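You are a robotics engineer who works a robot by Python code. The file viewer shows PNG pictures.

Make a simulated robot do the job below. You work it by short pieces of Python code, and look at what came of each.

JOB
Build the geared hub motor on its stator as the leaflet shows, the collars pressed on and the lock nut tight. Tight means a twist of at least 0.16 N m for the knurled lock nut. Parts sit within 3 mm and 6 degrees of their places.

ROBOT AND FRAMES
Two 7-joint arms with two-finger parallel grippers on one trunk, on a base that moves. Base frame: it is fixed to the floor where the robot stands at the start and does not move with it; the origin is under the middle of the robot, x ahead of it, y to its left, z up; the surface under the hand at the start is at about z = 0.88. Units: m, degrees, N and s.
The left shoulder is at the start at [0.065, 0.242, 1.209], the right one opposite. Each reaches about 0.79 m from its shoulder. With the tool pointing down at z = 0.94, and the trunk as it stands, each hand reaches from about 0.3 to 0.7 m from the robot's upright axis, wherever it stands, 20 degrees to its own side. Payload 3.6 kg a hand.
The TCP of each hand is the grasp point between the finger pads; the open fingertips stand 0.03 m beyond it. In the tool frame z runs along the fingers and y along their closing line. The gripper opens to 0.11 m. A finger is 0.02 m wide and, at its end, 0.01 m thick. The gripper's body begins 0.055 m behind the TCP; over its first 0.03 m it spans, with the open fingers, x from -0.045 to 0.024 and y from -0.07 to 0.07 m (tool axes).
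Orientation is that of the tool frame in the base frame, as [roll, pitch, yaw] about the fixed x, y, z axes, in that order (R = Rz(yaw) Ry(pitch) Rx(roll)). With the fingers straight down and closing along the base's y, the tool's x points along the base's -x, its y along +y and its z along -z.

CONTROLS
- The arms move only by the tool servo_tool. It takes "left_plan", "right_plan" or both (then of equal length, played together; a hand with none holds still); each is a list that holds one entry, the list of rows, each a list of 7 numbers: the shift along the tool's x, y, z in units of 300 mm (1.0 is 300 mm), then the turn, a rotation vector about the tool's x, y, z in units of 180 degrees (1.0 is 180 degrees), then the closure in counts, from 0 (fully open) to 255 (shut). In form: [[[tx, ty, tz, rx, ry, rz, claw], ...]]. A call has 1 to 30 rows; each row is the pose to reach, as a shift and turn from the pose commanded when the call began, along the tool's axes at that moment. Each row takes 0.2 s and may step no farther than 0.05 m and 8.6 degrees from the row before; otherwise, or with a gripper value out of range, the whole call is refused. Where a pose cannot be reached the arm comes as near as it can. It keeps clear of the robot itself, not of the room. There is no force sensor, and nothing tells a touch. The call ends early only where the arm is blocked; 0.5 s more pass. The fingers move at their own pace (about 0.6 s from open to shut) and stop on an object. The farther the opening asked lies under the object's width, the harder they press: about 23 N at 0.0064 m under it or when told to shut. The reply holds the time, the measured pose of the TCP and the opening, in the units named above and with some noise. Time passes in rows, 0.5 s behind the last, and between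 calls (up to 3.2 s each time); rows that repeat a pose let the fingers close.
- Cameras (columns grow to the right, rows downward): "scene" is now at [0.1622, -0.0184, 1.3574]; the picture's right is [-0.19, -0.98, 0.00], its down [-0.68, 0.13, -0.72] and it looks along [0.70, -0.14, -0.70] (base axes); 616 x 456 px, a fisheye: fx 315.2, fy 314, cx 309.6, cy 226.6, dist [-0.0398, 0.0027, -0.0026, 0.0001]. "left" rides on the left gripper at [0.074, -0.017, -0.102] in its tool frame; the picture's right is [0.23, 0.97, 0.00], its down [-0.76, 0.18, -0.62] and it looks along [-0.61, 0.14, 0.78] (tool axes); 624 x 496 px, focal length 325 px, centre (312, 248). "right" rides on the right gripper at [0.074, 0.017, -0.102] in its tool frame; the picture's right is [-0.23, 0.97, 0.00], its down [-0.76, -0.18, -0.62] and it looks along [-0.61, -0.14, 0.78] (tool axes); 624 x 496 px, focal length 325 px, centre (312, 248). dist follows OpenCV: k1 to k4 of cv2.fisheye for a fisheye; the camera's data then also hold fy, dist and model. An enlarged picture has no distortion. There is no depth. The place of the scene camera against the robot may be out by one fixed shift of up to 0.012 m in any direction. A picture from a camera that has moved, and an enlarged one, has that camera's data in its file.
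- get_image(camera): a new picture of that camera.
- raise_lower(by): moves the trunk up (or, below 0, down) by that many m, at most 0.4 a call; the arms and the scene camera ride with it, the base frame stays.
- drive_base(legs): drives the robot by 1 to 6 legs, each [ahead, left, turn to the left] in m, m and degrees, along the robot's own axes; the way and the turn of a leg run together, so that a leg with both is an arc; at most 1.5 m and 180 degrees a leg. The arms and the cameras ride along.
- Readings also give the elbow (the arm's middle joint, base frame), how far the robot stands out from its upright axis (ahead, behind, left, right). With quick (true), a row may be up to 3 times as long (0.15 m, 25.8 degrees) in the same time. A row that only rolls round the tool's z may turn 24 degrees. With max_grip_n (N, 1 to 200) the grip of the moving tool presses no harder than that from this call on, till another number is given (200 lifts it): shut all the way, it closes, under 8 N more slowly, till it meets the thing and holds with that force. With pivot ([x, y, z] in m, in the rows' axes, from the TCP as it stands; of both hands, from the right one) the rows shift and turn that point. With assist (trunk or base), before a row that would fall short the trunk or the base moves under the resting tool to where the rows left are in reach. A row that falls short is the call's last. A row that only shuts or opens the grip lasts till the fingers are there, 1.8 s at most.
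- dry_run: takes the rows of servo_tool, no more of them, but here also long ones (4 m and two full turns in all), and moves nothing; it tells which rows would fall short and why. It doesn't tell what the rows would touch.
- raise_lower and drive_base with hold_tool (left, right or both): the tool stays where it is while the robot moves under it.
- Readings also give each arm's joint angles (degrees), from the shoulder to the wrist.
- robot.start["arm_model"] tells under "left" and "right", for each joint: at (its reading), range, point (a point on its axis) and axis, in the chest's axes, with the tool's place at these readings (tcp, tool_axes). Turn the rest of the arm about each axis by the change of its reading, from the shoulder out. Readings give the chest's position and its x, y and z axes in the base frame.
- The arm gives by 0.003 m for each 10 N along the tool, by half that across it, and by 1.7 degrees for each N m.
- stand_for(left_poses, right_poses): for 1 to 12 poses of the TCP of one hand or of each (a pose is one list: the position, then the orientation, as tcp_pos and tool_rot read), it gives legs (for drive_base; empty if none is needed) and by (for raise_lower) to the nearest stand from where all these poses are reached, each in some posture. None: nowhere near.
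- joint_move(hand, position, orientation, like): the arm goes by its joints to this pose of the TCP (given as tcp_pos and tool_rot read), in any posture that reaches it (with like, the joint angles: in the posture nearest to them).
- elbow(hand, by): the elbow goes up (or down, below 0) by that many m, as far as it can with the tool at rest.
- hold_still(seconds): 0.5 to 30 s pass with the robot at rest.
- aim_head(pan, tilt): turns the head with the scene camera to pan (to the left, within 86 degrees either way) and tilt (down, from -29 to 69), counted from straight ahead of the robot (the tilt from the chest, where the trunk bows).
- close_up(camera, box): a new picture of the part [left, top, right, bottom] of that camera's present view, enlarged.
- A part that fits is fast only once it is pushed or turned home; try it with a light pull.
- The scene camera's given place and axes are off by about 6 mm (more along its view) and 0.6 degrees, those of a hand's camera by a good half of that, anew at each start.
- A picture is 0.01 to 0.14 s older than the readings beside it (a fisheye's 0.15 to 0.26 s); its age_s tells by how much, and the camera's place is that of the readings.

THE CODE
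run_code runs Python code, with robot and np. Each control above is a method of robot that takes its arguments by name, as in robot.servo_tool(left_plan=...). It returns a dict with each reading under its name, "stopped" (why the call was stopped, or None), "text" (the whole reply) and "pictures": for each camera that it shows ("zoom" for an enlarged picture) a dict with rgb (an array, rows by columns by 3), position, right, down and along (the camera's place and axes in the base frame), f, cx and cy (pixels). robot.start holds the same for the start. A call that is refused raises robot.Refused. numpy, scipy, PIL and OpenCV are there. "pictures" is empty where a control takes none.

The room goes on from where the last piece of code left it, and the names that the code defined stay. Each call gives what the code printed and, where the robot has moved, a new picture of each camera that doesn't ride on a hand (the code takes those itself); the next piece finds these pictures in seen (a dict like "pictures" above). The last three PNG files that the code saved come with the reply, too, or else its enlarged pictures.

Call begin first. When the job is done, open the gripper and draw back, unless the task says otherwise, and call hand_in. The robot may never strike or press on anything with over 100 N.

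Request:
begin()

```text
The code runs in /workdir/runs/start0.
time_s: 0.0
left_tcp_pos: [0.4699, 0.0772, 1.1851]
left_tool_rot: [179.9, 0.0, 180.0]
left_finger_gap: 0.1097
left_joint angles: [125.9, 21.8, -98.7, 90.0, 153.5, -113.0, 103.8]
left_elbow: [0.3307, 0.3297, 1.3498]
right_tcp_pos: [0.3061, -0.1662, 1.2973]
right_tool_rot: [-180.0, 0.0, 180.0]
right_finger_gap: 0.11
right_joint angles: [136.3, 41.7, -77.8, 114.3, -99.5, 140.6, -150.5]
right_elbow: [0.2561, -0.4281, 1.3722]
trunk travel left (down, up): [-0.325, 0.438]
robot x, y, heading: [-0.002, 0.0011, -0.0]
stands out: [0.524, 0.27, 0.397, 0.495]
chest position: [0.0463, 0.0005, 1.2118]
chest axes: [[0.992, 0.0, -0.1264], [0.0, 1.0, 0.0001], [0.1264, -0.0001, 0.992]]
head pan, tilt: [-11.2, 44.1]
at 0 s; pictures: scene
```

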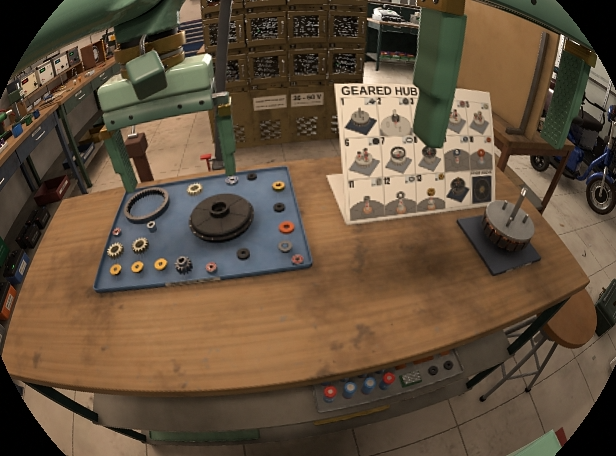

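```python
import json
print(robot.start.keys())
print(json.dumps(robot.start['arm_model'], default=lambda o: np.asarray(o).tolist()))
r=robot.close_up(camera='scene', box=[325,75,505,230])
print(r['text'])
r=robot.close_up(camera='scene', box=[85,150,325,300])
r=robot.close_up(camera='scene', box=[440,170,560,290])
print([m for m in dir(robot) if not m.startswith('_')])
```

```text
dict_keys(['stopped', 'text', 'time_s', 'left_tcp_pos', 'left_tool_rot', 'left_finger_gap', 'left_joint angles', 'left_elbow', 'right_tcp_pos', 'right_tool_rot', 'right_finger_gap', 'right_joint angles', 'right_elbow', 'trunk travel left (down, up)', 'robot x, y, heading', 'stands out', 'chest position', 'chest axes', 'head pan, tilt', 'pictures', 'arm_model'])
{"left": {"at": [125.89, 21.76, -98.71, 89.97, 153.54, -113.0, 103.83], "range": [[-66.0, 170.0], [-23.0, 147.0], [-147.0, 147.0], [2.0, 144.0], [-164.0, 164.0], [-164.0, 164.0], [-172.0, 172.0]], "point": [[0.0194, 0.1737, 0.0002], [0.0194, 0.2418, 0.0002], [0.0898, 0.2765, 0.0512], [0.2653, 0.3307, 0.1729], [0.3228, 0.2569, 0.1973], [0.3984, 0.0772, 0.2154], [0.4053, 0.0771, 0.1609]], "axis": [[0.0, -1.0, 0.0001], [-0.5867, 0.0, 0.8098], [-0.7521, -0.3707, -0.5449], [0.5344, 0.1407, -0.8334], [-0.386, 0.9178, -0.0926], [-0.8975, 0.2068, 0.3896], [-0.1266, 0.0002, 0.992]], "slides": [false, false, false, false, false, false, false], "tcp": [0.4224, 0.0771, 0.027], "tool_axes": [[-0.992, -0.0003, -0.1266], [-0.0003, 1.0, -0.0002], [0.1266, -0.0002, -0.992]]}, "right": {"at": [136.31, 41.72, -77.77, 114.34, -99.55, 140.59, -150.47], "range": [[-66.0, 170.0], [-23.0, 147.0], [-147.0, 147.0], [2.0, 144.0], [-164.0, 164.0], [-164.0, 164.0], [-172.0, 172.0]], "point": [[0.0194, -0.1736, 0.0002], [0.0194, -0.2416, 0.0002], [0.0676, -0.3039,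 0.0508], [0.1888, -0.428, 0.1867], [0.2113, -0.3504, 0.2397], [0.2225, -0.1665, 0.3062], [0.2294, -0.1665, 0.2516]], "axis": [[0.0, -1.0, 0.0001], [0.7234, 0.0, -0.6904], [0.5153, -0.6655, 0.54], [-0.8043, -0.158, 0.5728], [0.0572, 0.9389, 0.3394], [-0.3609, 0.7534, -0.5497], [0.1258, 0.0003, -0.9921]], "slides": [false, false, false, false, false, false, false], "tcp": [0.2464, -0.1665, 0.1177], "tool_axes": [[-0.9921, -0.0006, -0.1258], [-0.0006, 1.0, 0.0003], [0.1258, 0.0003, -0.9921]]}}
2.53 times; it has an f, cx and cy of its own
['Refused', 'start']
at 0 s; pictures: 002_zoom.png, 003_zoom.png, 004_zoom.png
```

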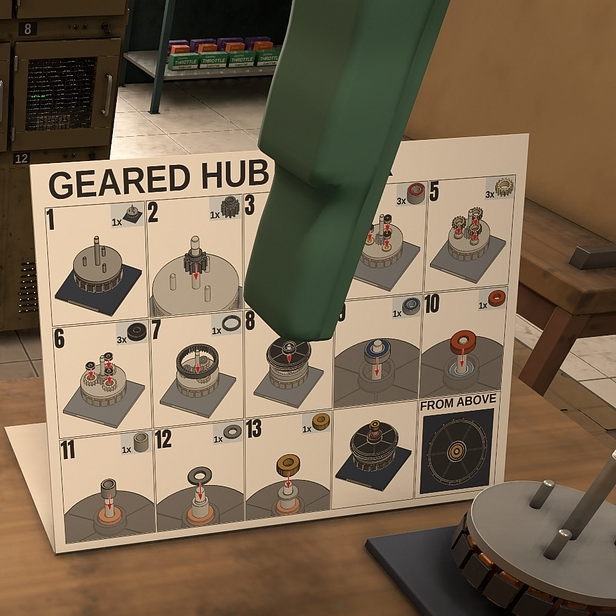

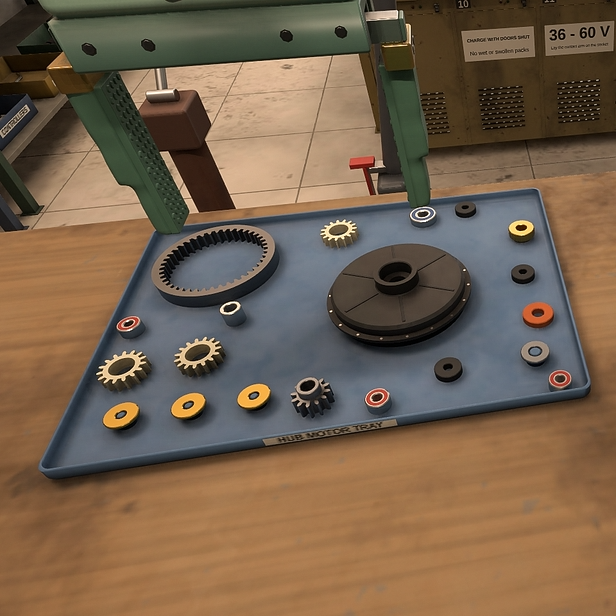

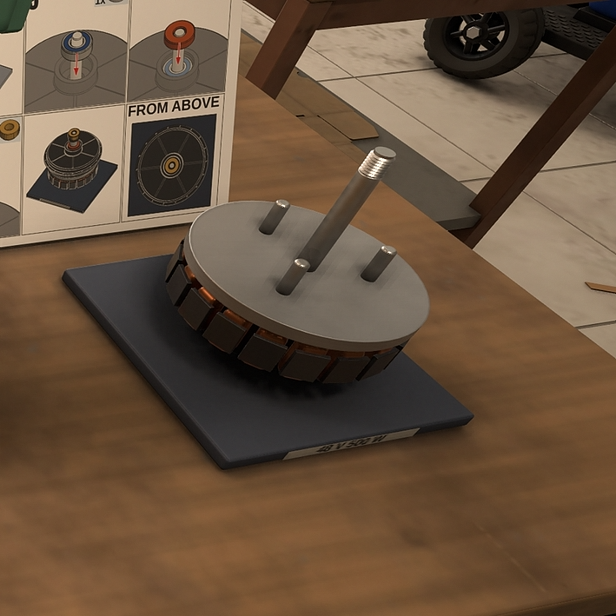

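```python
import time, cv2
from PIL import Image
from scipy.spatial.transform import Rotation as Rot
np.set_printoptions(precision=4, suppress=True, linewidth=160)
S=dict(robot.start)
def upd(r):
    for k,v in r.items():
        if k not in('pictures','text'): S[k]=v
    return r
def Rm(rpy): return Rot.from_euler('xyz',rpy,degrees=True).as_matrix()
def rpy(R): return Rot.from_matrix(R).as_euler('xyz',degrees=True)
def save(p,name): Image.fromarray(np.asarray(p['rgb'] if isinstance(p,dict) else p).astype(np.uint8)).save(name)
r=robot.get_image(camera='right'); print(r['text']); print({k:(v if k!='rgb' else v.shape) for k,v in r['pictures']['right'].items()})
save(r['pictures']['right'],'a.png')
r=robot.get_image(camera='left'); save(r['pictures']['left'],'b.png')
print({k:(v if k!='rgb' else v.shape) for k,v in robot.start['pictures']['scene'].items()})
```

```text
taken
{'position': array([ 0.2322, -0.15  ,  1.3991]), 'right': array([0.2276, 0.9738, 0.0011]), 'down': array([ 0.7624, -0.1789,  0.6218]), 'along': array([ 0.6057, -0.1407, -0.7831]), 'f': 324.8, 'cx': 312.0, 'cy': 248.0, 'age_s': 0.049, 'rgb': (496, 624, 3)}
{'position': array([ 0.1622, -0.0184,  1.3574]), 'right': array([-0.1934, -0.9811,  0.    ]), 'down': array([-0.6834,  0.1347, -0.7175]), 'along': array([ 0.7039, -0.1388, -0.6966]), 'f': 315.2, 'cx': 309.6, 'cy': 226.6, 'fy': 314.0, 'dist': array([-0.0398,  0.0027, -0.0026,  0.0001]), 'model': 'fisheye', 'age_s': 0.212, 'rgb': (456, 616, 3)}
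at 0 s; pictures: a.png, b.png
```

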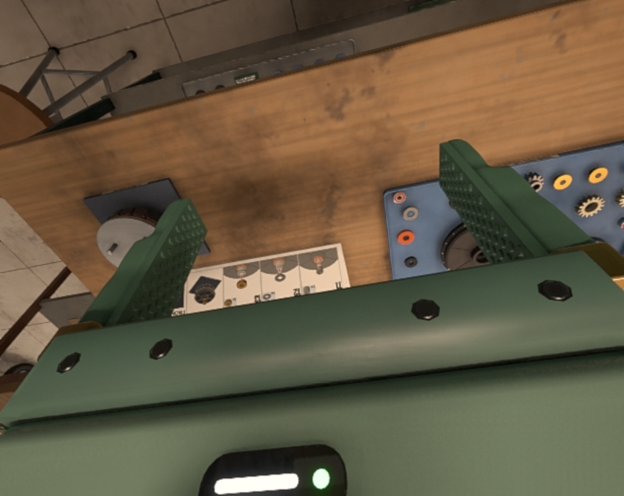

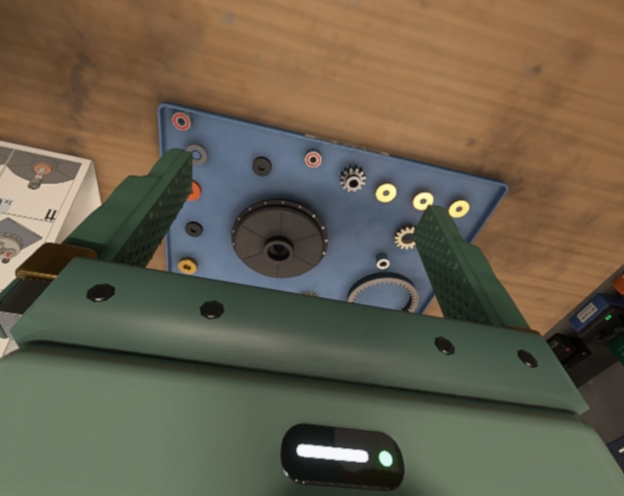

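```python
GR={'left':0,'right':0}
def pose(h): return np.array(S[h+'_tcp_pos'],float), Rm(S[h+'_tool_rot'])
def brief(r,h=None):
    s=f"t={r.get('time_s')} stopped={r.get('stopped')}"
    for hh in (['left','right'] if h is None else [h]):
        if hh+'_tcp_pos' in r: s+=f" | {hh} {r[hh+'_tcp_pos']} {r[hh+'_tool_rot']} gap {r[hh+'_finger_gap']}"
    print(s)
def rows_to(h,p,R=None,g=None,step=0.04,astep=8.0,p0=None,R0=None,nmin=1):
    if p0 is None: p0,R0=pose(h)
    if R is None: R=R0
    if g is None: g=GR[h]
    d=R0.T@(np.array(p)-p0); rv=Rot.from_matrix(R0.T@R).as_rotvec()
    n=int(max(nmin,np.ceil(np.linalg.norm(d)/step),np.ceil(np.degrees(np.linalg.norm(rv))/astep)))
    return [list(d*(i/n)/0.3)+list(rv*(i/n)/np.pi)+[g] for i in range(1,n+1)]
def servo(h,rows,**kw):
    rows=[[float(x) for x in r] for r in rows]
    r=robot.servo_tool(**{h+'_plan':[rows]},**kw); upd(r); GR[h]=rows[-1][6]
    return r
def goto(h,p,R=None,g=None,step=0.04,astep=8.0,v=True,**kw):
    for it in range(5):
        rows=rows_to(h,p,R,g,step,astep)
        r=servo(h,rows[:30],**kw)
        if len(rows)<=30 or r['stopped']: break
    if v: brief(r,h)
    return r
def Rdown(yaw=0): # yaw 0: tool x to -x base, closing along y
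    return Rot.from_euler('z',yaw,degrees=True).as_matrix()@np.diag([-1.,1,-1])
r=goto('right',[0.30,-0.36,1.30],Rdown(0))
print(r['text'])
r=robot.close_up(camera='scene', box=[330,80,500,228])
```

```text
t=1.6 stopped=None | right [0.3024, -0.2711, 1.2967] [180.0, 0.3, 179.5] gap 0.11
time_s: 1.6
left_tcp_pos: [0.4698, 0.0772, 1.1853]
left_tool_rot: [179.9, 0.0, 180.0]
left_finger_gap: 0.1097
left_joint angles: [125.9, 21.8, -98.7, 89.9, 153.6, -113.0, 103.8]
left_elbow: [0.3307, 0.3297, 1.3498]
right_tcp_pos: [0.3024, -0.2711, 1.2967]
right_tool_rot: [180.0, 0.3, 179.5]
right_finger_gap: 0.11
right_joint angles: [169.6, 56.8, -117.8, 116.5, -91.4, 133.9, -172.3]
right_elbow: [0.1361, -0.4891, 1.3922]
right hand out of reach, approached as far as the arm can: row 3 (row 3: joint 1, 7 at its end (1 is at the shoulder); short by 0.011 m and 0.0 degrees)
right joints allow a turn about the tool's z of: [340.0, 0.0]
trunk travel left (down, up): [-0.325, 0.438]
robot x, y, heading: [-0.002, 0.0011, -0.0]
stands out: [0.524, 0.27, 0.397, 0.562]
chest position: [0.0461, 0.0005, 1.2119]
chest axes: [[0.992, -0.0001, -0.1261], [0.0001, 1.0, 0.0001], [0.1261, -0.0001, 0.992]]
head pan, tilt: [-11.2, 44.1]
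at 2 s; pictures: scene, 008_zoom.png
```

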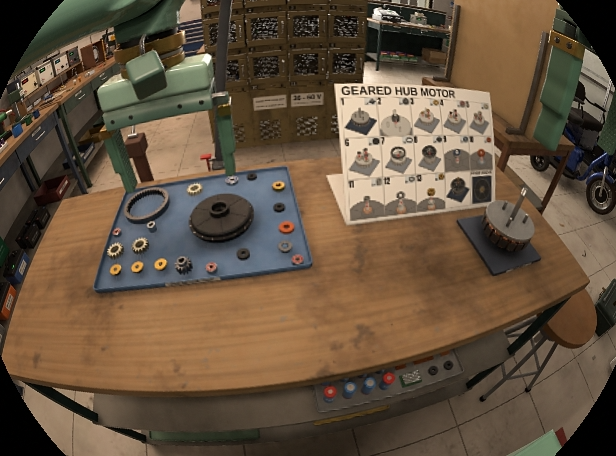

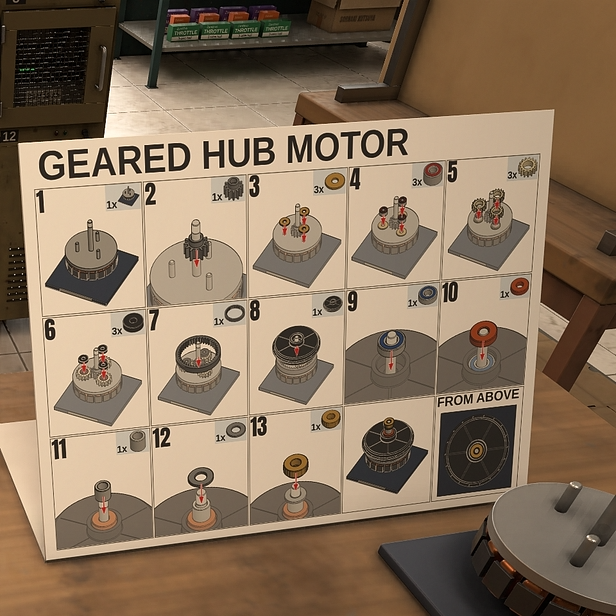

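```python
r=robot.close_up(camera='scene', box=[336,92,420,176])
r=robot.close_up(camera='scene', box=[412,92,496,176])
r=robot.close_up(camera='scene', box=[340,150,450,228])
```

```text
at 2 s; pictures: 010_zoom.png, 011_zoom.png, 012_zoom.png
```

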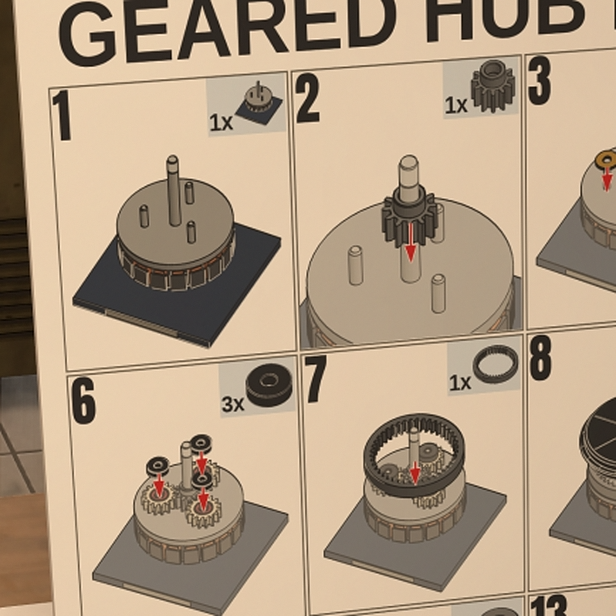

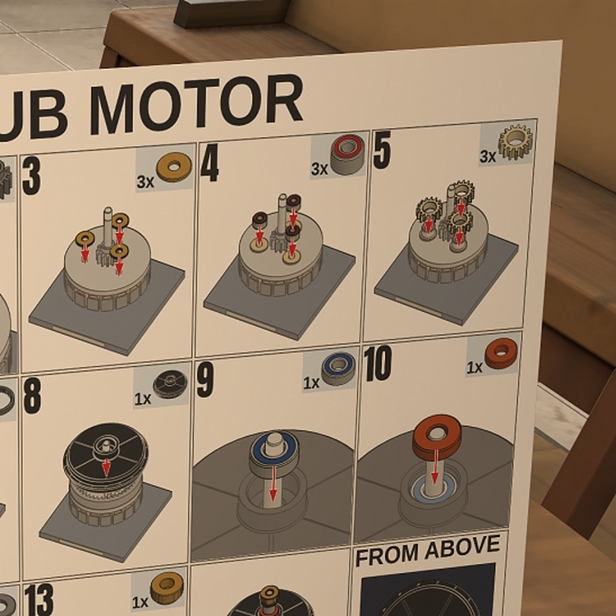

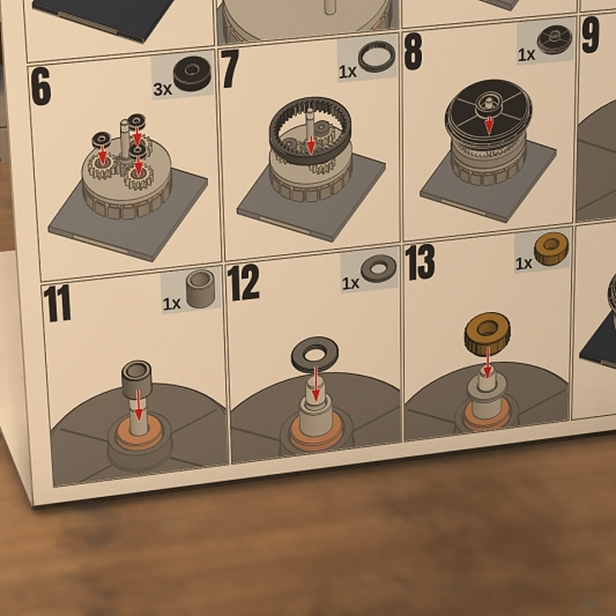

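```python
r=robot.close_up(camera='scene', box=[420,160,500,220])
r=robot.close_up(camera='scene', box=[100,180,205,285])
r=robot.close_up(camera='scene', box=[205,170,310,275])
```

```text
at 2 s; pictures: 013_zoom.png, 014_zoom.png, 015_zoom.png
```

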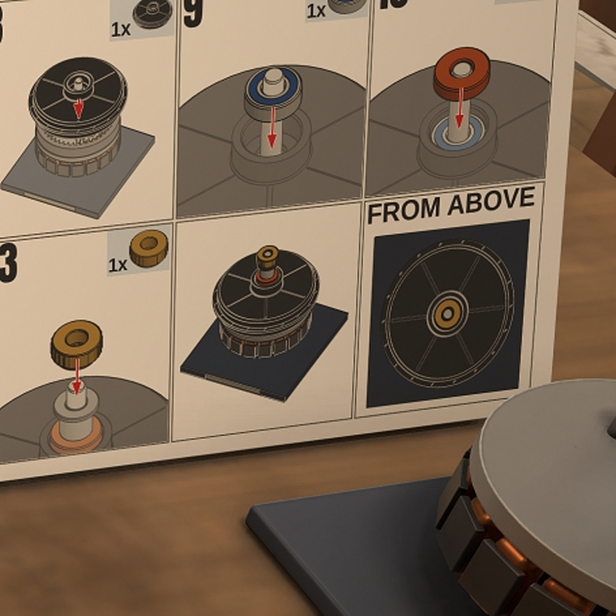

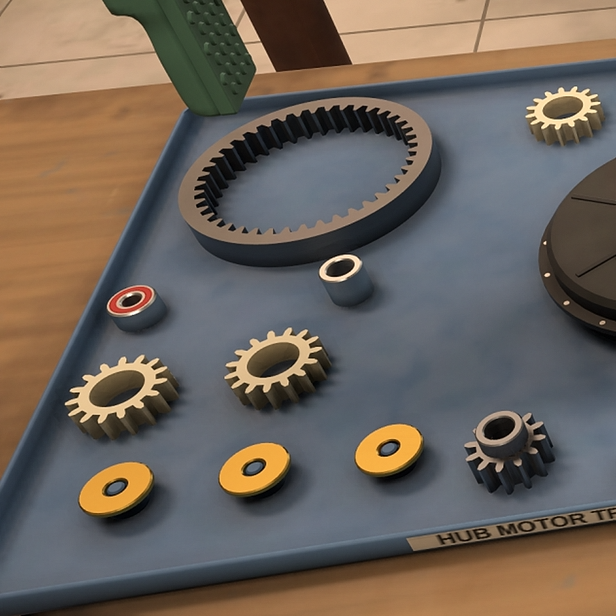

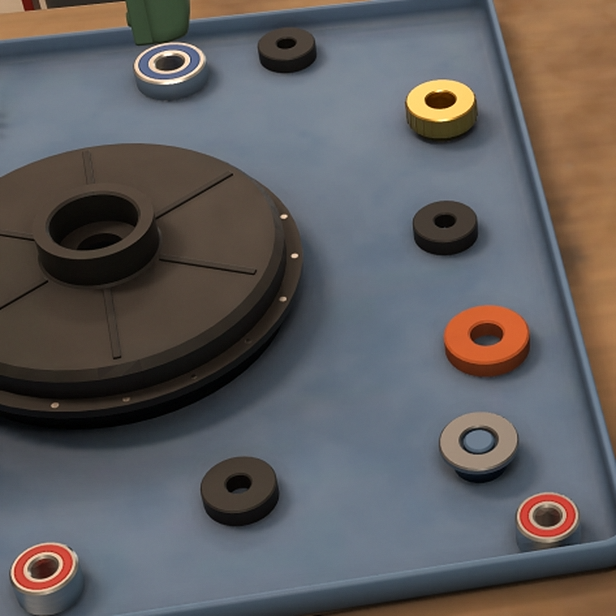

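```python
def ray(p,u,v):
    if p.get('model')=='fisheye':
        K=np.array([[p['f'],0,p['cx']],[0,p['fy'],p['cy']],[0,0,1.]])
        x,y=cv2.fisheye.undistortPoints(np.array([[[u,v]]],float),K,np.array(p['dist'],float)).ravel()
    else: x,y=(u-p['cx'])/p['f'],(v-p['cy'])/p['f']
    d=np.array(p['along'])+x*np.array(p['right'])+y*np.array(p['down'])
    return np.array(p['position'],float),d/np.linalg.norm(d)
def onz(p,u,v,z):
    o,d=ray(p,u,v); return o+d*(z-o[2])/d[2]
def proj(p,X):
    X=np.atleast_2d(X)-np.array(p['position']); c=np.stack([X@p['right'],X@p['down'],X@p['along']],1)
    if p.get('model')=='fisheye':
        K=np.array([[p['f'],0,p['cx']],[0,p['fy'],p['cy']],[0,0,1.]])
        return cv2.fisheye.projectPoints(c[None],np.zeros(3),np.zeros(3),K,np.array(p['dist'],float))[0][0]
    return np.stack([p['cx']+p['f']*c[:,0]/c[:,2],p['cy']+p['f']*c[:,1]/c[:,2]],1)
def tri(obs):
    A=np.zeros((3,3));b=np.zeros(3);rs=[ray(*o) for o in obs]
    for o,d in rs:
        M=np.eye(3)-np.outer(d,d);A+=M;b+=M@o
    X=np.linalg.solve(A,b)
    return X,[float(np.linalg.norm(np.cross(X-o,d))) for o,d in rs]
sc=seen['scene'] if 'scene' in seen else robot.start['pictures']['scene']
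pix=dict(ring=(146,202),planetA=(194,187),bluebrg=(232,179),collarA=(252,175),nut=(279,184),collarB=(279,206),seal=(286,226),washer=(285,245),brgA=(297,258),collarC=(243,252),brgB=(211,266),sun=(183,261),wA=(161,263),wB=(137,266),wC=(115,269),planetB=(140,243),planetC=(115,248),brgC=(117,231),sleeve=(151,225),cover=(218,207))
for k,(u,v) in pix.items(): print(k,onz(sc,u,v,0.895))
for n,(u,v) in dict(t1=(95,290),t2=(313,266),t3=(289,167),t4=(128,187),b1=(458,220),b2=(493,276),b3=(541,260),l1=(348,224),l2=(495,208),l3=(326,175),e1=(100,392),e2=(300,386),e3=(585,290),e4=(60,205)).items(): print(n,onz(sc,u,v,0.88))
L=robot.get_image(camera='left')['pictures']['left']
print(tri([(sc,211,266),(L,313,159)]), tri([(sc,161,263),(L,386,192)]),tri([(sc,297,258),(L,181,121)]))
R0p=robot.start['pictures']
```

```text
ring [0.8016 0.2872 0.895 ]
planetA [0.8326 0.1546 0.895 ]
bluebrg [0.8431 0.0524 0.895 ]
collarA [ 0.8489 -0.0008  0.895 ]
nut [ 0.7936 -0.0657  0.895 ]
collarB [ 0.7092 -0.0555  0.895 ]
seal [ 0.641  -0.0621  0.895 ]
washer [ 0.5871 -0.0523  0.895 ]
brgA [ 0.549  -0.0702  0.895 ]
collarC [0.5839 0.0327 0.895 ]
brgB [0.5585 0.0982 0.895 ]
sun [0.5809 0.1586 0.895 ]
wA [0.583  0.2085 0.895 ]
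wB [0.5828 0.2664 0.895 ]
wC [0.5817 0.3235 0.895 ]
planetB [0.6511 0.2719 0.895 ]
planetC [0.6464 0.34   0.895 ]
brgC [0.7047 0.3502 0.895 ]
sleeve [0.7068 0.2534 0.895 ]
cover [0.7356 0.0864 0.895 ]
t1 [0.541  0.3781 0.88  ]
t2 [ 0.5355 -0.0989  0.88  ]
t3 [ 0.888  -0.1038  0.88  ]
t4 [0.9142 0.3806 0.88  ]
b1 [ 0.5975 -0.4726  0.88  ]
b2 [ 0.4203 -0.4676  0.88  ]
b3 [ 0.4202 -0.6447  0.88  ]
l1 [ 0.6364 -0.1984  0.88  ]
l2 [ 0.6188 -0.62    0.88  ]
l3 [ 0.83   -0.1946  0.88  ]
e1 [0.3087 0.3238 0.88  ]
e2 [ 0.3032 -0.0314  0.88  ]
e3 [ 0.291  -0.7384  0.88  ]
e4 [0.8982 0.6543 0.88  ]
(array([0.5576, 0.0981, 0.8959]), [9.831021759156842e-05, 9.831021759148869e-05]) (array([0.5785, 0.2047, 0.9   ]), [0.0013289357511433858, 0.001328935751143291]) (array([ 0.5517, -0.0681,  0.8892]), [0.0031288496940340867, 0.0031288496940341114])
at 2 s; pictures: none, as the robot has not moved
```

```python
def sf(**kw):
    try:
        r=robot.stand_for(**kw); print({k:v for k,v in r.items() if k not in('pictures',)})
    except Exception as e: print('ERR',e)
P=lambda x,y,z,yaw=180:[x,y,z,180,0,yaw]
sf(right_poses=[P(0.51,-0.555,1.0),P(0.51,-0.555,1.12)])
sf(right_poses=[P(0.85,0.0,0.91)])
sf(right_poses=[P(0.58,0.2,0.91)])
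sf(right_poses=[P(0.58,0.2,0.91),P(0.51,-0.555,1.0)])
sf(left_poses=[P(0.83,0.15,0.91),P(0.8,0.29,0.91)])
sf(right_poses=[P(0.83,0.15,0.91),P(0.8,0.29,0.91),P(0.55,-0.07,0.91),P(0.58,0.32,0.91)])
sf(right_poses=[P(0.83,0.15,0.91),P(0.8,0.29,0.91),P(0.55,-0.07,0.91),P(0.58,0.32,0.91),P(0.51,-0.555,1.0)])
r=robot.aim_head(pan=0,tilt=69); upd(r); print(r['text'])
```

```text
{'stopped': None, 'text': 'legs: [[0.0, -0.15, 0.0]]\nby: 0.0', 'legs': [[0.0, -0.15, 0.0]], 'by': 0.0}
{'stopped': None, 'text': 'legs: None\nby: None', 'legs': None, 'by': None}
{'stopped': None, 'text': 'legs: [[0.0, 0.075, 0.0], [0.0, 0.0, 30.0]]\nby: -0.1', 'legs': [[0.0, 0.075, 0.0], [0.0, 0.0, 30.0]], 'by': -0.1}
{'stopped': None, 'text': 'legs: [[0.0, -0.075, 0.0], [0.0, 0.0, 60.0]]\nby: 0.0', 'legs': [[0.0, -0.075, 0.0], [0.0, 0.0, 60.0]], 'by': 0.0}
{'stopped': None, 'text': 'legs: [[0.0, 0.15, 0.0], [0.0, 0.0, -60.0]]\nby: -0.2', 'legs': [[0.0, 0.15, 0.0], [0.0, 0.0, -60.0]], 'by': -0.2}
{'stopped': None, 'text': 'legs: [[0.0, 0.15, 0.0], [0.0, 0.0, 60.0]]\nby: -0.2', 'legs': [[0.0, 0.15, 0.0], [0.0, 0.0, 60.0]], 'by': -0.2}
{'stopped': None, 'text': 'legs: None\nby: None', 'legs': None, 'by': None}
time_s: 2.9
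left_tcp_pos: [0.4699, 0.0772, 1.1853]
left_tool_rot: [179.9, 0.0, 180.0]
left_finger_gap: 0.1097
left_joint angles: [125.9, 21.8, -98.7, 89.9, 153.6, -113.0, 103.8]
left_elbow: [0.3307, 0.3297, 1.3498]
right_tcp_pos: [0.3027, -0.2711, 1.2966]
right_tool_rot: [180.0, 0.3, 179.5]
right_finger_gap: 0.11
right_joint angles: [169.6, 56.8, -117.8, 116.5, -91.5, 133.9, -172.3]
right_elbow: [0.1361, -0.4891, 1.3922]
trunk travel left (down, up): [-0.325, 0.438]
robot x, y, heading: [-0.002, 0.0011, -0.0]
stands out: [0.524, 0.27, 0.397, 0.562]
chest position: [0.0463, 0.0005, 1.2119]
chest axes: [[0.992, 0.0, -0.1263], [0.0, 1.0, 0.0001], [0.1263, -0.0001, 0.992]]
head pan, tilt: [-0.1, 68.6]
at 3 s; pictures: scene
```

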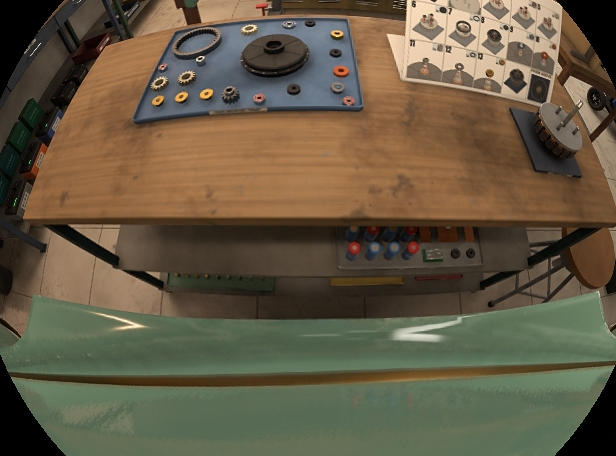

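```python
AM=robot.start['arm_model']
def fk_chest(h,q):
    m=AM[h]; R=np.eye(3); t=np.zeros(3); pts=[];axs=[]
    for i in range(7):
        a=np.array(m['axis'][i]);a=a/np.linalg.norm(a);p=np.array(m['point'][i])
        pts.append(R@p+t);axs.append(R@a)
        Ri=Rot.from_rotvec(a*np.radians(q[i]-m['at'][i])).as_matrix()
        t=R@(p-Ri@p)+t; R=R@Ri
    return R@np.array(m['tcp'])+t, R@np.array(m['tool_axes']).T, np.array(pts),np.array(axs)
def chest(): return np.array(S['chest position']),np.array(S['chest axes']).T
def fk(h,q,ch=None):
    c,C=ch or chest(); p,R,pts,ax=fk_chest(h,q); return c+C@p,C@R,c+pts@C.T,ax@C.T
for h in('left','right'):
    p,R,pts,ax=fk(h,S[h+'_joint angles']); print(p,rpy(R),S[h+'_tcp_pos'],pts[3],S[h+'_elbow'])
print(fk('right',[0,0,0,2,0,0,0])[2], fk('right',[0,0,0,2,0,0,0])[0])
r=upd(robot.aim_head(pan=0,tilt=50))
t0=time.time()
r=upd(robot.raise_lower(by=-0.1)); print(r['text'],time.time()-t0)
```

```text
[0.4689 0.0778 1.1857] [-179.9146   -0.0145 -179.9219] [0.4699, 0.0772, 1.1853] [0.3312 0.3314 1.35  ] [0.3307, 0.3297, 1.3498]
[ 0.3016 -0.2713  1.2982] [179.9882   0.2422 179.6097] [0.3027, -0.2711, 1.2966] [ 0.1368 -0.4881  1.3889] [0.1361, -0.4891, 1.3922]
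[[ 0.0656 -0.1731  1.2096]
 [ 0.0656 -0.2411  1.2096]
 [ 0.0539 -0.2411  1.1168]
 [ 0.0553 -0.2411  0.8964]
 [ 0.0179 -0.2411  0.8073]
 [ 0.     -0.2411  0.6122]
 [-0.005  -0.2411  0.5574]] [-0.0173 -0.2412  0.423 ]
time_s: 5.9
left_tcp_pos: [0.4674, 0.0768, 1.0857]
left_tool_rot: [179.9, 0.1, 180.0]
left_finger_gap: 0.1097
left_joint angles: [139.3, 23.2, -105.2, 98.4, 155.5, -104.2, 102.2]
left_elbow: [0.3418, 0.3396, 1.28]
right_tcp_pos: [0.3013, -0.2708, 1.1976]
right_tool_rot: [179.9, 0.5, 179.7]
right_finger_gap: 0.11
right_joint angles: [159.9, 62.1, -93.0, 121.2, -102.2, 150.5, -172.3]
right_elbow: [0.1922, -0.5043, 1.2525]
trunk travel left (down, up): [-0.225, 0.538]
robot x, y, heading: [-0.0021, 0.0011, -0.0]
stands out: [0.522, 0.27, 0.405, 0.569]
chest position: [0.0795, 0.0001, 1.1119]
chest axes: [[0.975, 0.0, -0.2223], [0.0, 1.0, 0.0001], [0.2223, -0.0001, 0.975]]
head pan, tilt: [-0.1, 50.1] 1.7561399936676025
at 6 s; pictures: scene
```

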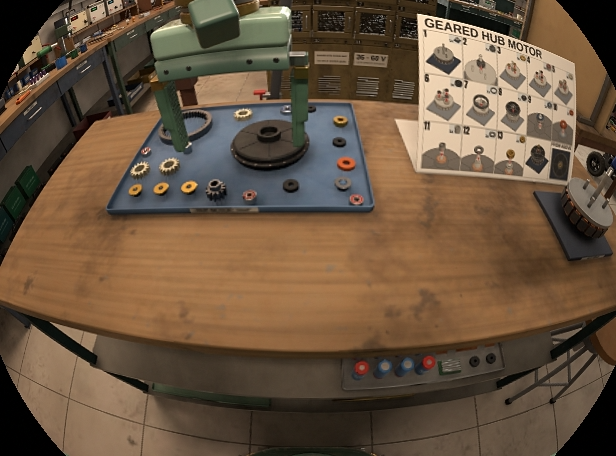

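```python
s0=robot.start['pictures']['scene']; s1=seen['scene']
print('red btn L',tri([(s0,329,392),(s1,361,368)]))
print('red btn R',tri([(s0,388,378),(s1,428,362)]))
print('panel corner',tri([(s0,319,413),(s1,344,390)]))
print('tray c',tri([(s0,95,290),(s1,107,211)]),tri([(s0,313,266),(s1,375,209)]))
print('shelf L',tri([(s0,100,421),(s1,98,366)]))
for z in (0.1,0.2,0.3,0.5): print(onz(s1,310,448,z))
r=robot.close_up(camera='scene', box=[150,300,470,456])
r=upd(robot.aim_head(pan=0,tilt=60))
```

```text
red btn L (array([ 0.3481, -0.1004,  0.6367]), [0.0012516672737495388, 0.0012516672737496735])
red btn R (array([ 0.3569, -0.2559,  0.6007]), [0.0010246061825545016, 0.0010246061825544396])
panel corner (array([ 0.3165, -0.073 ,  0.5588]), [0.0019317646716777203, 0.0019317646716777014])
tray c (array([0.5171, 0.3522, 0.9107]), [0.0006268813452893414, 0.0006268813452893868]) (array([ 0.4884, -0.0888,  0.94  ]), [0.00020735271969933022, 0.00020735271969944365])
shelf L (array([0.3261, 0.6057, 0.478 ]), [0.0026008227875223625, 0.0026008227875222913])
[ 0.1756 -0.0014  0.1   ]
[ 0.1778 -0.0013  0.2   ]
[ 0.1801 -0.0012  0.3   ]
[ 0.1845 -0.001   0.5   ]
at 7 s; pictures: scene, 029_zoom.png
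```

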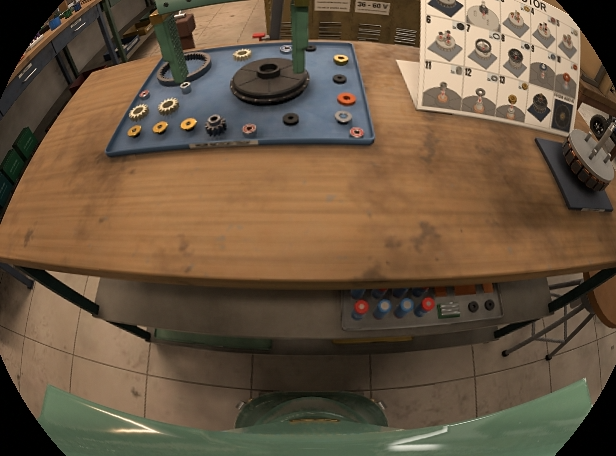

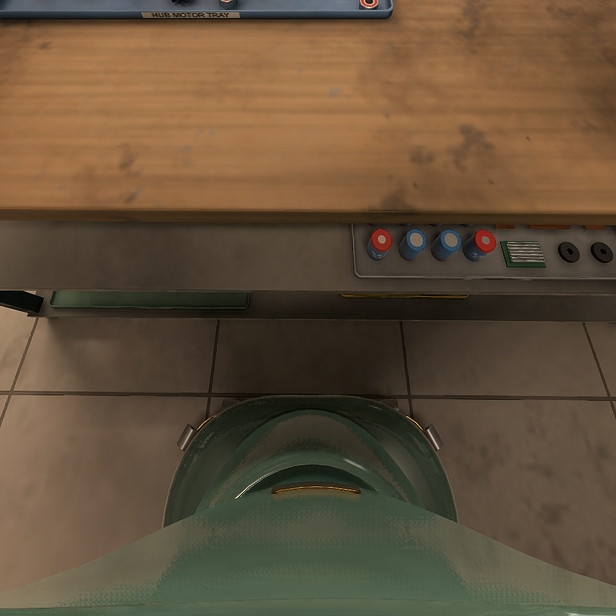

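```python
t0=time.time()
r=robot.get_image(camera='left'); L=r['pictures']['left']; save(L,'a.png'); print(time.time()-t0)
print({k:(v if k!='rgb' else v.shape) for k,v in L.items()}, r.keys())
t0=time.time()
r=robot.close_up(camera='left',box=[180,20,440,280]); Z=r['pictures']['zoom']; save(Z,'b.png'); print(time.time()-t0)
print({k:(v if k!='rgb' else v.shape) for k,v in Z.items()}, r.keys(), r['text'])
for i in range(5):
    r=upd(robot.hold_still(seconds=0.5)); brief(r,'left'); print(r['left_joint angles'],r['robot x, y, heading'],r['chest position'])
    L=robot.get_image(camera='left')['pictures']['left']; print(L['position'],L['along'])
```

```text
1.5804855823516846
{'position': array([0.3952, 0.061 , 1.185 ]), 'right': array([-0.2277,  0.9737, -0.0013]), 'down': array([0.7618, 0.179 , 0.6226]), 'along': array([ 0.6065,  0.1407, -0.7825]), 'f': 324.8, 'cx': 312.0, 'cy': 248.0, 'age_s': 0.023, 'rgb': (496, 624, 3)} dict_keys(['stopped', 'text', 'taken', 'pictures'])
1.2633302211761475
{'position': array([0.3952, 0.061 , 1.185 ]), 'right': array([-0.2277,  0.9737, -0.0013]), 'down': array([0.7618, 0.179 , 0.6226]), 'along': array([ 0.6065,  0.1407, -0.7825]), 'f': 619.6, 'cx': 315.8, 'cy': 435.0, 'age_s': 0.023, 'rgb': (496, 624, 3)} dict_keys(['stopped', 'text', '1.91 times; it has an f, cx and cy of its own', 'pictures']) 1.91 times; it has an f, cx and cy of its own
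t=7.5 stopped=None | left [0.47, 0.0767, 1.0834] [179.9, 0.0, 180.0] gap 0.1097
[139.2, 23.2, -105.3, 98.3, 155.5, -104.2, 102.2] [-0.002, 0.0011, -0.0] [0.0791, -0.0014, 1.1107]
[0.3952 0.061  1.185 ] [ 0.6065  0.1407 -0.7825]
t=8.1 stopped=None | left [0.4701, 0.0767, 1.0834] [179.9, 0.0, 180.0] gap 0.1097
[139.2, 23.2, -105.3, 98.3, 155.5, -104.2, 102.2] [-0.002, 0.0011, -0.0] [0.0791, -0.0014, 1.1107]
[0.3952 0.061  1.185 ] [ 0.6065  0.1407 -0.7825]
t=8.6 stopped=None | left [0.4701, 0.0767, 1.0834] [179.9, 0.0, 180.0] gap 0.1097
[139.2, 23.2, -105.3, 98.3, 155.5, -104.2, 102.2] [-0.002, 0.0011, -0.0] [0.0791, -0.0014, 1.1107]
[0.3952 0.061  1.185 ] [ 0.6065  0.1407 -0.7825]
t=9.1 stopped=None | left [0.4701, 0.0767, 1.0834] [179.9, 0.0, 180.0] gap 0.1097
[139.2, 23.2, -105.3, 98.3, 155.5, -104.2, 102.2] [-0.002, 0.0011, -0.0] [0.0791, -0.0014, 1.1107]
[0.3952 0.061  1.185 ] [ 0.6065  0.1408 -0.7825]
t=9.6 stopped=None | left [0.4701, 0.0767, 1.0834] [179.9, 0.0, 180.0] gap 0.1097
[139.2, 23.2, -105.3, 98.3, 155.5, -104.2, 102.2] [-0.002, 0.0011, -0.0] [0.0791, -0.0014, 1.1107]
[0.3952 0.061  1.185 ] [ 0.6065  0.1408 -0.7825]
at 10 s; pictures: scene, a.png, b.png
```

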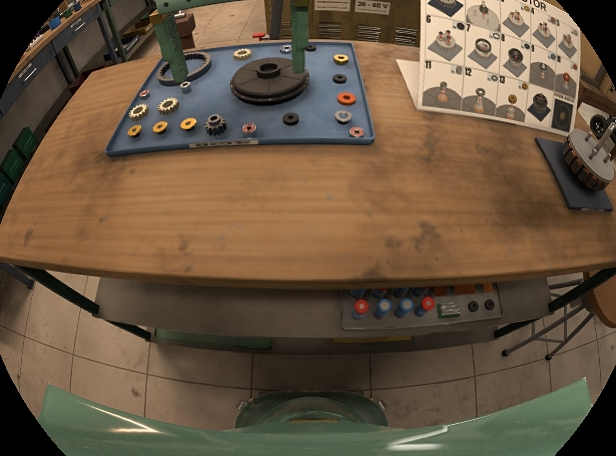

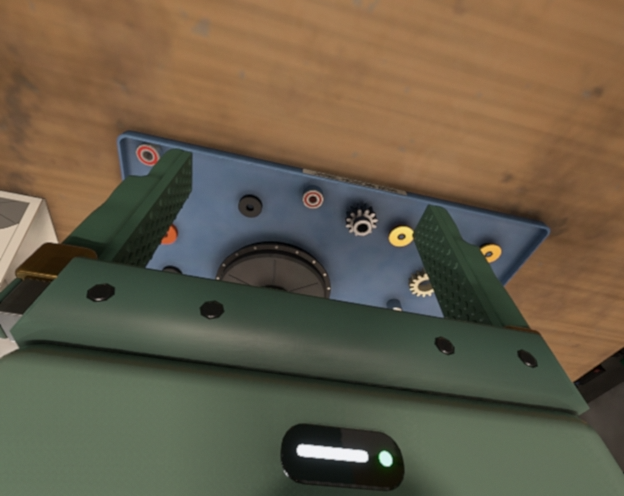

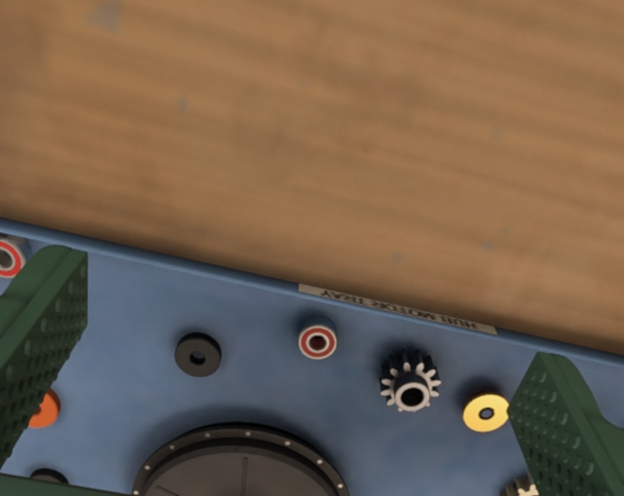

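```python
def camR(p): 
    R=np.stack([p['right'],p['down'],p['along']],1); U,_,Vt=np.linalg.svd(R); return U@Vt
p_,R_=pose('left'); CT={'left':(R_.T@(L['position']-p_),R_.T@camR(L))}; print(CT)
def cam_from_tool(h,p,R):
    t,Rc=CT[h]; Rw=R@Rc
    return dict(position=p+R@t,right=Rw[:,0],down=Rw[:,1],along=Rw[:,2],f=324.8,cx=312.,cy=248.)
def zoom_at(h,X,half=45,cam=None):
    c=cam or cam_from_tool(h,*pose(h)); u,v=proj(c,X)[0]
    W,H=(624,496); hw=half*W/H
    u=np.clip(u,hw,W-hw); v=np.clip(v,half,H-half)
    return robot.close_up(camera=h,box=[float(u-hw),float(v-half),float(u+hw),float(v+half)])['pictures']['zoom']
def dry(h,p,R):
    p0,R0=pose(h); d=R0.T@(np.array(p)-p0); rv=Rot.from_matrix(R0.T@R).as_rotvec()
    r=robot.dry_run(**{h+'_plan':[[[float(x) for x in list(d/0.3)+list(rv/np.pi)+[GR[h]]]]]}); return r['text']
def view_pose(h,X,R,u,v,dist):
    t,Rc=CT[h]; d=np.array([(u-312)/324.8,(v-248)/324.8,1]); d/=np.linalg.norm(d)
    return np.array(X)-R@Rc@d*dist-R@t
B=np.array([0.558,0.098,0.896])
def Rt(yaw,pitch=0,roll=0): return Rdown(yaw)@Rot.from_euler('yx',[pitch,roll],degrees=True).as_matrix()
cands=[(0,0,0,312,200,0.25),(0,0,0,312,60,0.22),(0,0,0,120,60,0.28),(0,0,0,500,90,0.28),(45,0,0,312,200,0.26),(90,0,0,312,150,0.24),(-45,0,0,312,200,0.26),(-90,0,0,312,150,0.24),(-135,0,0,312,100,0.23),(0,20,0,312,200,0.24),(0,-20,0,312,150,0.30),(0,0,20,312,180,0.25),(0,0,-20,312,180,0.25)]
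for c in cands:
    R=Rt(*c[:3]); p=view_pose('left',B,R,*c[3:]); print(c,p,dry('left',p,R))
```

```text
{'left': (array([ 0.0749, -0.0155, -0.1016]), array([[ 0.2278, -0.7618, -0.6065],
       [ 0.9737,  0.1802,  0.1394],
       [ 0.0031, -0.6223,  0.7828]]))}
(0, 0, 0, 312, 200, 0.25) [0.5107 0.0856 1.0107] every row is in reach
(0, 0, 0, 312, 60, 0.22) [0.6014 0.1068 1.012 ] every row is in reach
(0, 0, 0, 120, 60, 0.28) [0.5681 0.2301 1.0406] every row is in reach
(0, 0, 0, 500, 90, 0.28) [ 0.6096 -0.0239  1.0372] every row is in reach
(45, 0, 0, 312, 200, 0.26) [0.5307 0.0516 1.0194] every row is in reach
(90, 0, 0, 312, 150, 0.24) [0.562  0.0864 1.0174] every row is in reach
(-45, 0, 0, 312, 200, 0.26) [0.5116 0.1253 1.0194] every row is in reach
(-90, 0, 0, 312, 150, 0.24) [0.554  0.1096 1.0174] every row is in reach
(-135, 0, 0, 312, 100, 0.23) [0.5459 0.0809 1.0176] every row is in reach
(0, 20, 0, 312, 200, 0.24) [0.5545 0.0868 1.0101] left hand would fall short: row 1 (row 1: joint 5 at its end (1 is at the shoulder); short by 0.012 m and 2.0 degrees; another posture of the arm reaches the last pose; with assist the robot looks for a place from which the rows are in reach)
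(0, -20, 0, 312, 150, 0.3) [0.4661 0.0891 1.0511] every row is in reach
(0, 0, 20, 312, 180, 0.25) [0.5235 0.1309 1.0136] every row is in reach
(0, 0, -20, 312, 180, 0.25) [0.5235 0.0476 1.0072] every row is in reach
at 10 s; pictures: scene
```

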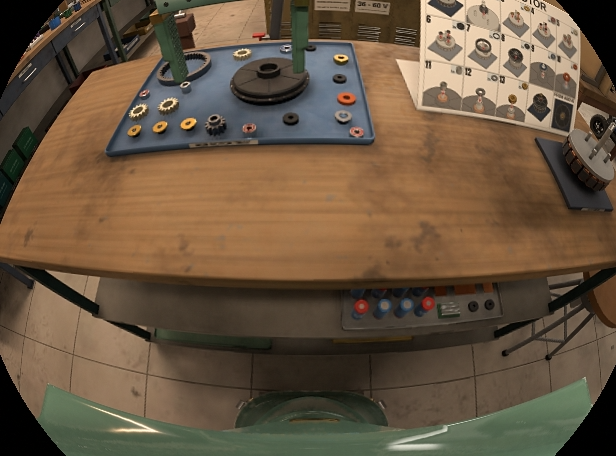

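```python
CAL=[]
def snap(h,X,half=45):
    z=zoom_at(h,X,half); p,R=pose(h); z['tcp']=p; z['R']=R; z['q']=S[h+'_joint angles']; return z
order=[0,1,2,3,10,11,12,4,5,6,7,8]
for i in order:
    c=cands[i]; R=Rt(*c[:3]); p=view_pose('left',B,R,*c[3:])
    r=goto('left',p,R,v=False); upd(robot.hold_still(seconds=0.5))
    z=snap('left',B,40); CAL.append(z)
    print(c,S['left_tcp_pos'],p,S['left_tool_rot'],z['R'].T@(z['position']-z['tcp']),[l for l in r['text'].split('\n') if 'reach' in l or 'block' in l])
def mosaic(ims,nc=4,sc=0.5):
    ims=[cv2.resize(np.asarray(i['rgb'] if isinstance(i,dict) else i),None,fx=sc,fy=sc,interpolation=cv2.INTER_AREA) for i in ims]
    while len(ims)%nc: ims.append(np.zeros_like(ims[0]))
    return np.vstack([np.hstack(ims[i:i+nc]) for i in range(0,len(ims),nc)])
save(mosaic(CAL),'a.png')
```

```text
(0, 0, 0, 312, 200, 0.25) [0.5104, 0.0853, 1.0116] [0.5107 0.0856 1.0107] [179.9, 0.0, 180.0] [ 0.0754 -0.0151 -0.1016] []
(0, 0, 0, 312, 60, 0.22) [0.5998, 0.1071, 1.0115] [0.6014 0.1068 1.012 ] [179.9, 0.0, 180.0] [ 0.0743 -0.0165 -0.1022] []
(0, 0, 0, 120, 60, 0.28) [0.5679, 0.2304, 1.0406] [0.5681 0.2301 1.0406] [179.9, 0.0, 180.0] [ 0.0724 -0.0163 -0.1008] []
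(0, 0, 0, 500, 90, 0.28) [0.6085, -0.0233, 1.0388] [ 0.6096 -0.0239  1.0372] [-179.6, 0.0, -179.9] [ 0.0741 -0.0176 -0.1008] []
(0, -20, 0, 312, 150, 0.3) [0.4694, 0.0902, 1.0513] [0.4661 0.0891 1.0511] [-179.9, 20.0, 179.9] [ 0.0752 -0.0167 -0.1025] []
(0, 0, 20, 312, 180, 0.25) [0.5217, 0.13, 1.0128] [0.5235 0.1309 1.0136] [-160.0, 0.1, -179.8] [ 0.0737 -0.0165 -0.1026] []
(0, 0, -20, 312, 180, 0.25) [0.5243, 0.047, 1.0089] [0.5235 0.0476 1.0072] [160.0, 0.3, 179.9] [ 0.0753 -0.0168 -0.1003] []
(45, 0, 0, 312, 200, 0.26) [0.5296, 0.0523, 1.0193] [0.5307 0.0516 1.0194] [179.8, 0.0, -134.9] [ 0.0744 -0.0187 -0.1003] []
(90, 0, 0, 312, 150, 0.24) [0.5628, 0.0854, 1.016] [0.562  0.0864 1.0174] [179.7, 0.0, -90.2] [ 0.0728 -0.0155 -0.102 ] []
(-45, 0, 0, 312, 200, 0.26) [0.5113, 0.1247, 1.0212] [0.5116 0.1253 1.0194] [179.8, -0.1, 135.2] [ 0.0742 -0.0172 -0.1004] []
(-90, 0, 0, 312, 150, 0.24) [0.5546, 0.1098, 1.0164] [0.554  0.1096 1.0174] [-180.0, 0.2, 90.0] [ 0.0741 -0.0173 -0.1009] []
(-135, 0, 0, 312, 100, 0.23) [0.546, 0.0813, 1.017] [0.5459 0.0809 1.0176] [179.9, 0.1, 44.8] [ 0.0726 -0.0183 -0.1009] []
at 37 s; pictures: scene, a.png
```

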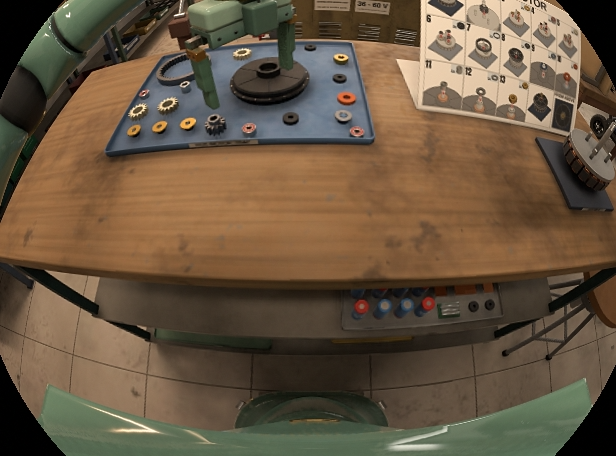

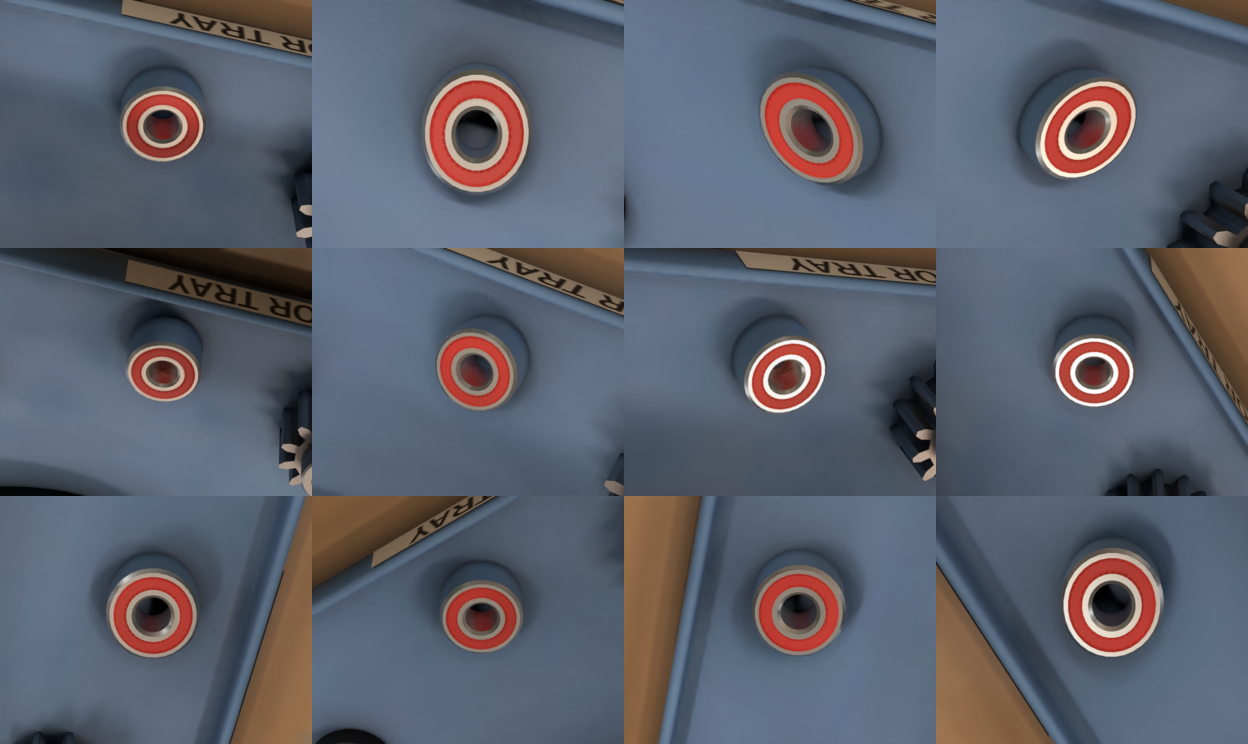

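```python
from scipy.optimize import least_squares
from scipy import ndimage as ndi
def red_edges(z):
    im=z['rgb'].astype(float); red=(im[...,0]-0.5*(im[...,1]+im[...,2]))/(im.sum(2)/3+20)
    m=(red>0.5).astype(np.uint8); m=cv2.morphologyEx(m,cv2.MORPH_OPEN,np.ones((3,3)))
    n,lab,st,ce=cv2.connectedComponentsWithStats(m); k=1+np.argmax(st[1:,4])
    cs,hh=cv2.findContours((lab==k).astype(np.uint8),cv2.RETR_CCOMP,cv2.CHAIN_APPROX_NONE)
    cs=sorted(cs,key=lambda c:-cv2.contourArea(c))[:2]
    return [c[:,0,:].astype(float)[::4] for c in cs]
ED=[red_edges(z) for z in CAL]
def corr(z,x,mode='cam'):
    Rc=camR(z)
    if mode=='cam': pos=z['position']
    else: pos=z['tcp']+z['R']@np.array([0.074,-0.017,-0.102])
    Rn=Rc@Rot.from_rotvec(x[3:6]).as_matrix()
    return dict(z,position=pos+Rc@x[:3],right=Rn[:,0],down=Rn[:,1],along=Rn[:,2])
def back(p,uv,zz):
    uv=np.atleast_2d(uv)
    d=p['along'][None]+((uv[:,0]-p['cx'])/p['f'])[:,None]*p['right'][None]+((uv[:,1]-p['cy'])/p['f'])[:,None]*p['down'][None]
    return p['position'][None]+d*((zz-p['position'][2])/d[:,2])[:,None]
def fitcirc(P):
    A=np.c_[2*P[:,:2],np.ones(len(P))]; s=np.linalg.lstsq(A,(P[:,:2]**2).sum(1),rcond=None)[0]; return s[:2],np.sqrt(s[2]+s[0]**2+s[1]**2)
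for mode in('cam','tcp'):
    def res(x):
        out=[]
        for z,e in zip(CAL,ED):
            c=corr(z,x,mode)
            for j in(0,1):
                P=back(c,e[j]+0.5,x[8]); out.append((np.linalg.norm(P[:,:2]-x[6:8],axis=1)-x[9+j])*1000/np.sqrt(len(P)))
        return np.concatenate(out)
    s=least_squares(res,np.r_[np.zeros(6),B,0.008,0.005],x_scale=0.001); x=s.x
    print(mode,x[:3]*1000,np.degrees(x[3:6]),x[6:],np.sqrt(2*s.cost/24))
    for z,e in zip(CAL,ED):
        c,r_=fitcirc(back(corr(z,x,mode),e[0]+0.5,x[8])); print((c-x[6:8])*1000,round(r_*1000,3))
```

```text
cam [ 1.0158  0.516  -6.1178] [-0.2372 -0.3267 -0.1828] [0.5597 0.0991 0.8947 0.0092 0.0064] 0.6146793281419838
[-0.2334  1.0127] 9.203
[-0.6135 -0.2625] 9.238
[0.4695 0.1353] 9.252
[ 0.2353 -0.1743] 9.203
[-0.4866  0.4946] 9.19
[ 0.9524 -0.2756] 9.282
[-0.3204  0.2192] 9.132
[ 1.007  -1.2464] 9.101
[-1.3407  0.3134] 9.245
[-0.179  -0.8791] 9.243
[0.3883 0.2196] 9.264
[0.0807 0.489 ] 9.185
tcp [ 1.3041  2.6717 -2.7295] [ 0.3873 -0.3508 -0.5287] [0.5602 0.0985 0.8953 0.0091 0.0063] 0.4358252079416884
[ 0.2491 -0.4519] 9.051
[ 0.1378 -0.4206] 9.125
[-0.1807  0.1183] 9.229
[ 0.1932 -0.4377] 9.111
[-0.6227  0.1852] 9.035
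[-0.4338 -0.2764] 9.121
[0.8613 0.3314] 9.035
[-0.2885  1.0117] 9.007
[-0.266  -0.0943] 9.108
[-0.3286 -0.5138] 9.14
[-0.0056 -0.0361] 9.172
[0.5694 0.4988] 9.118
at 37 s; pictures: none, as the robot has not moved
```

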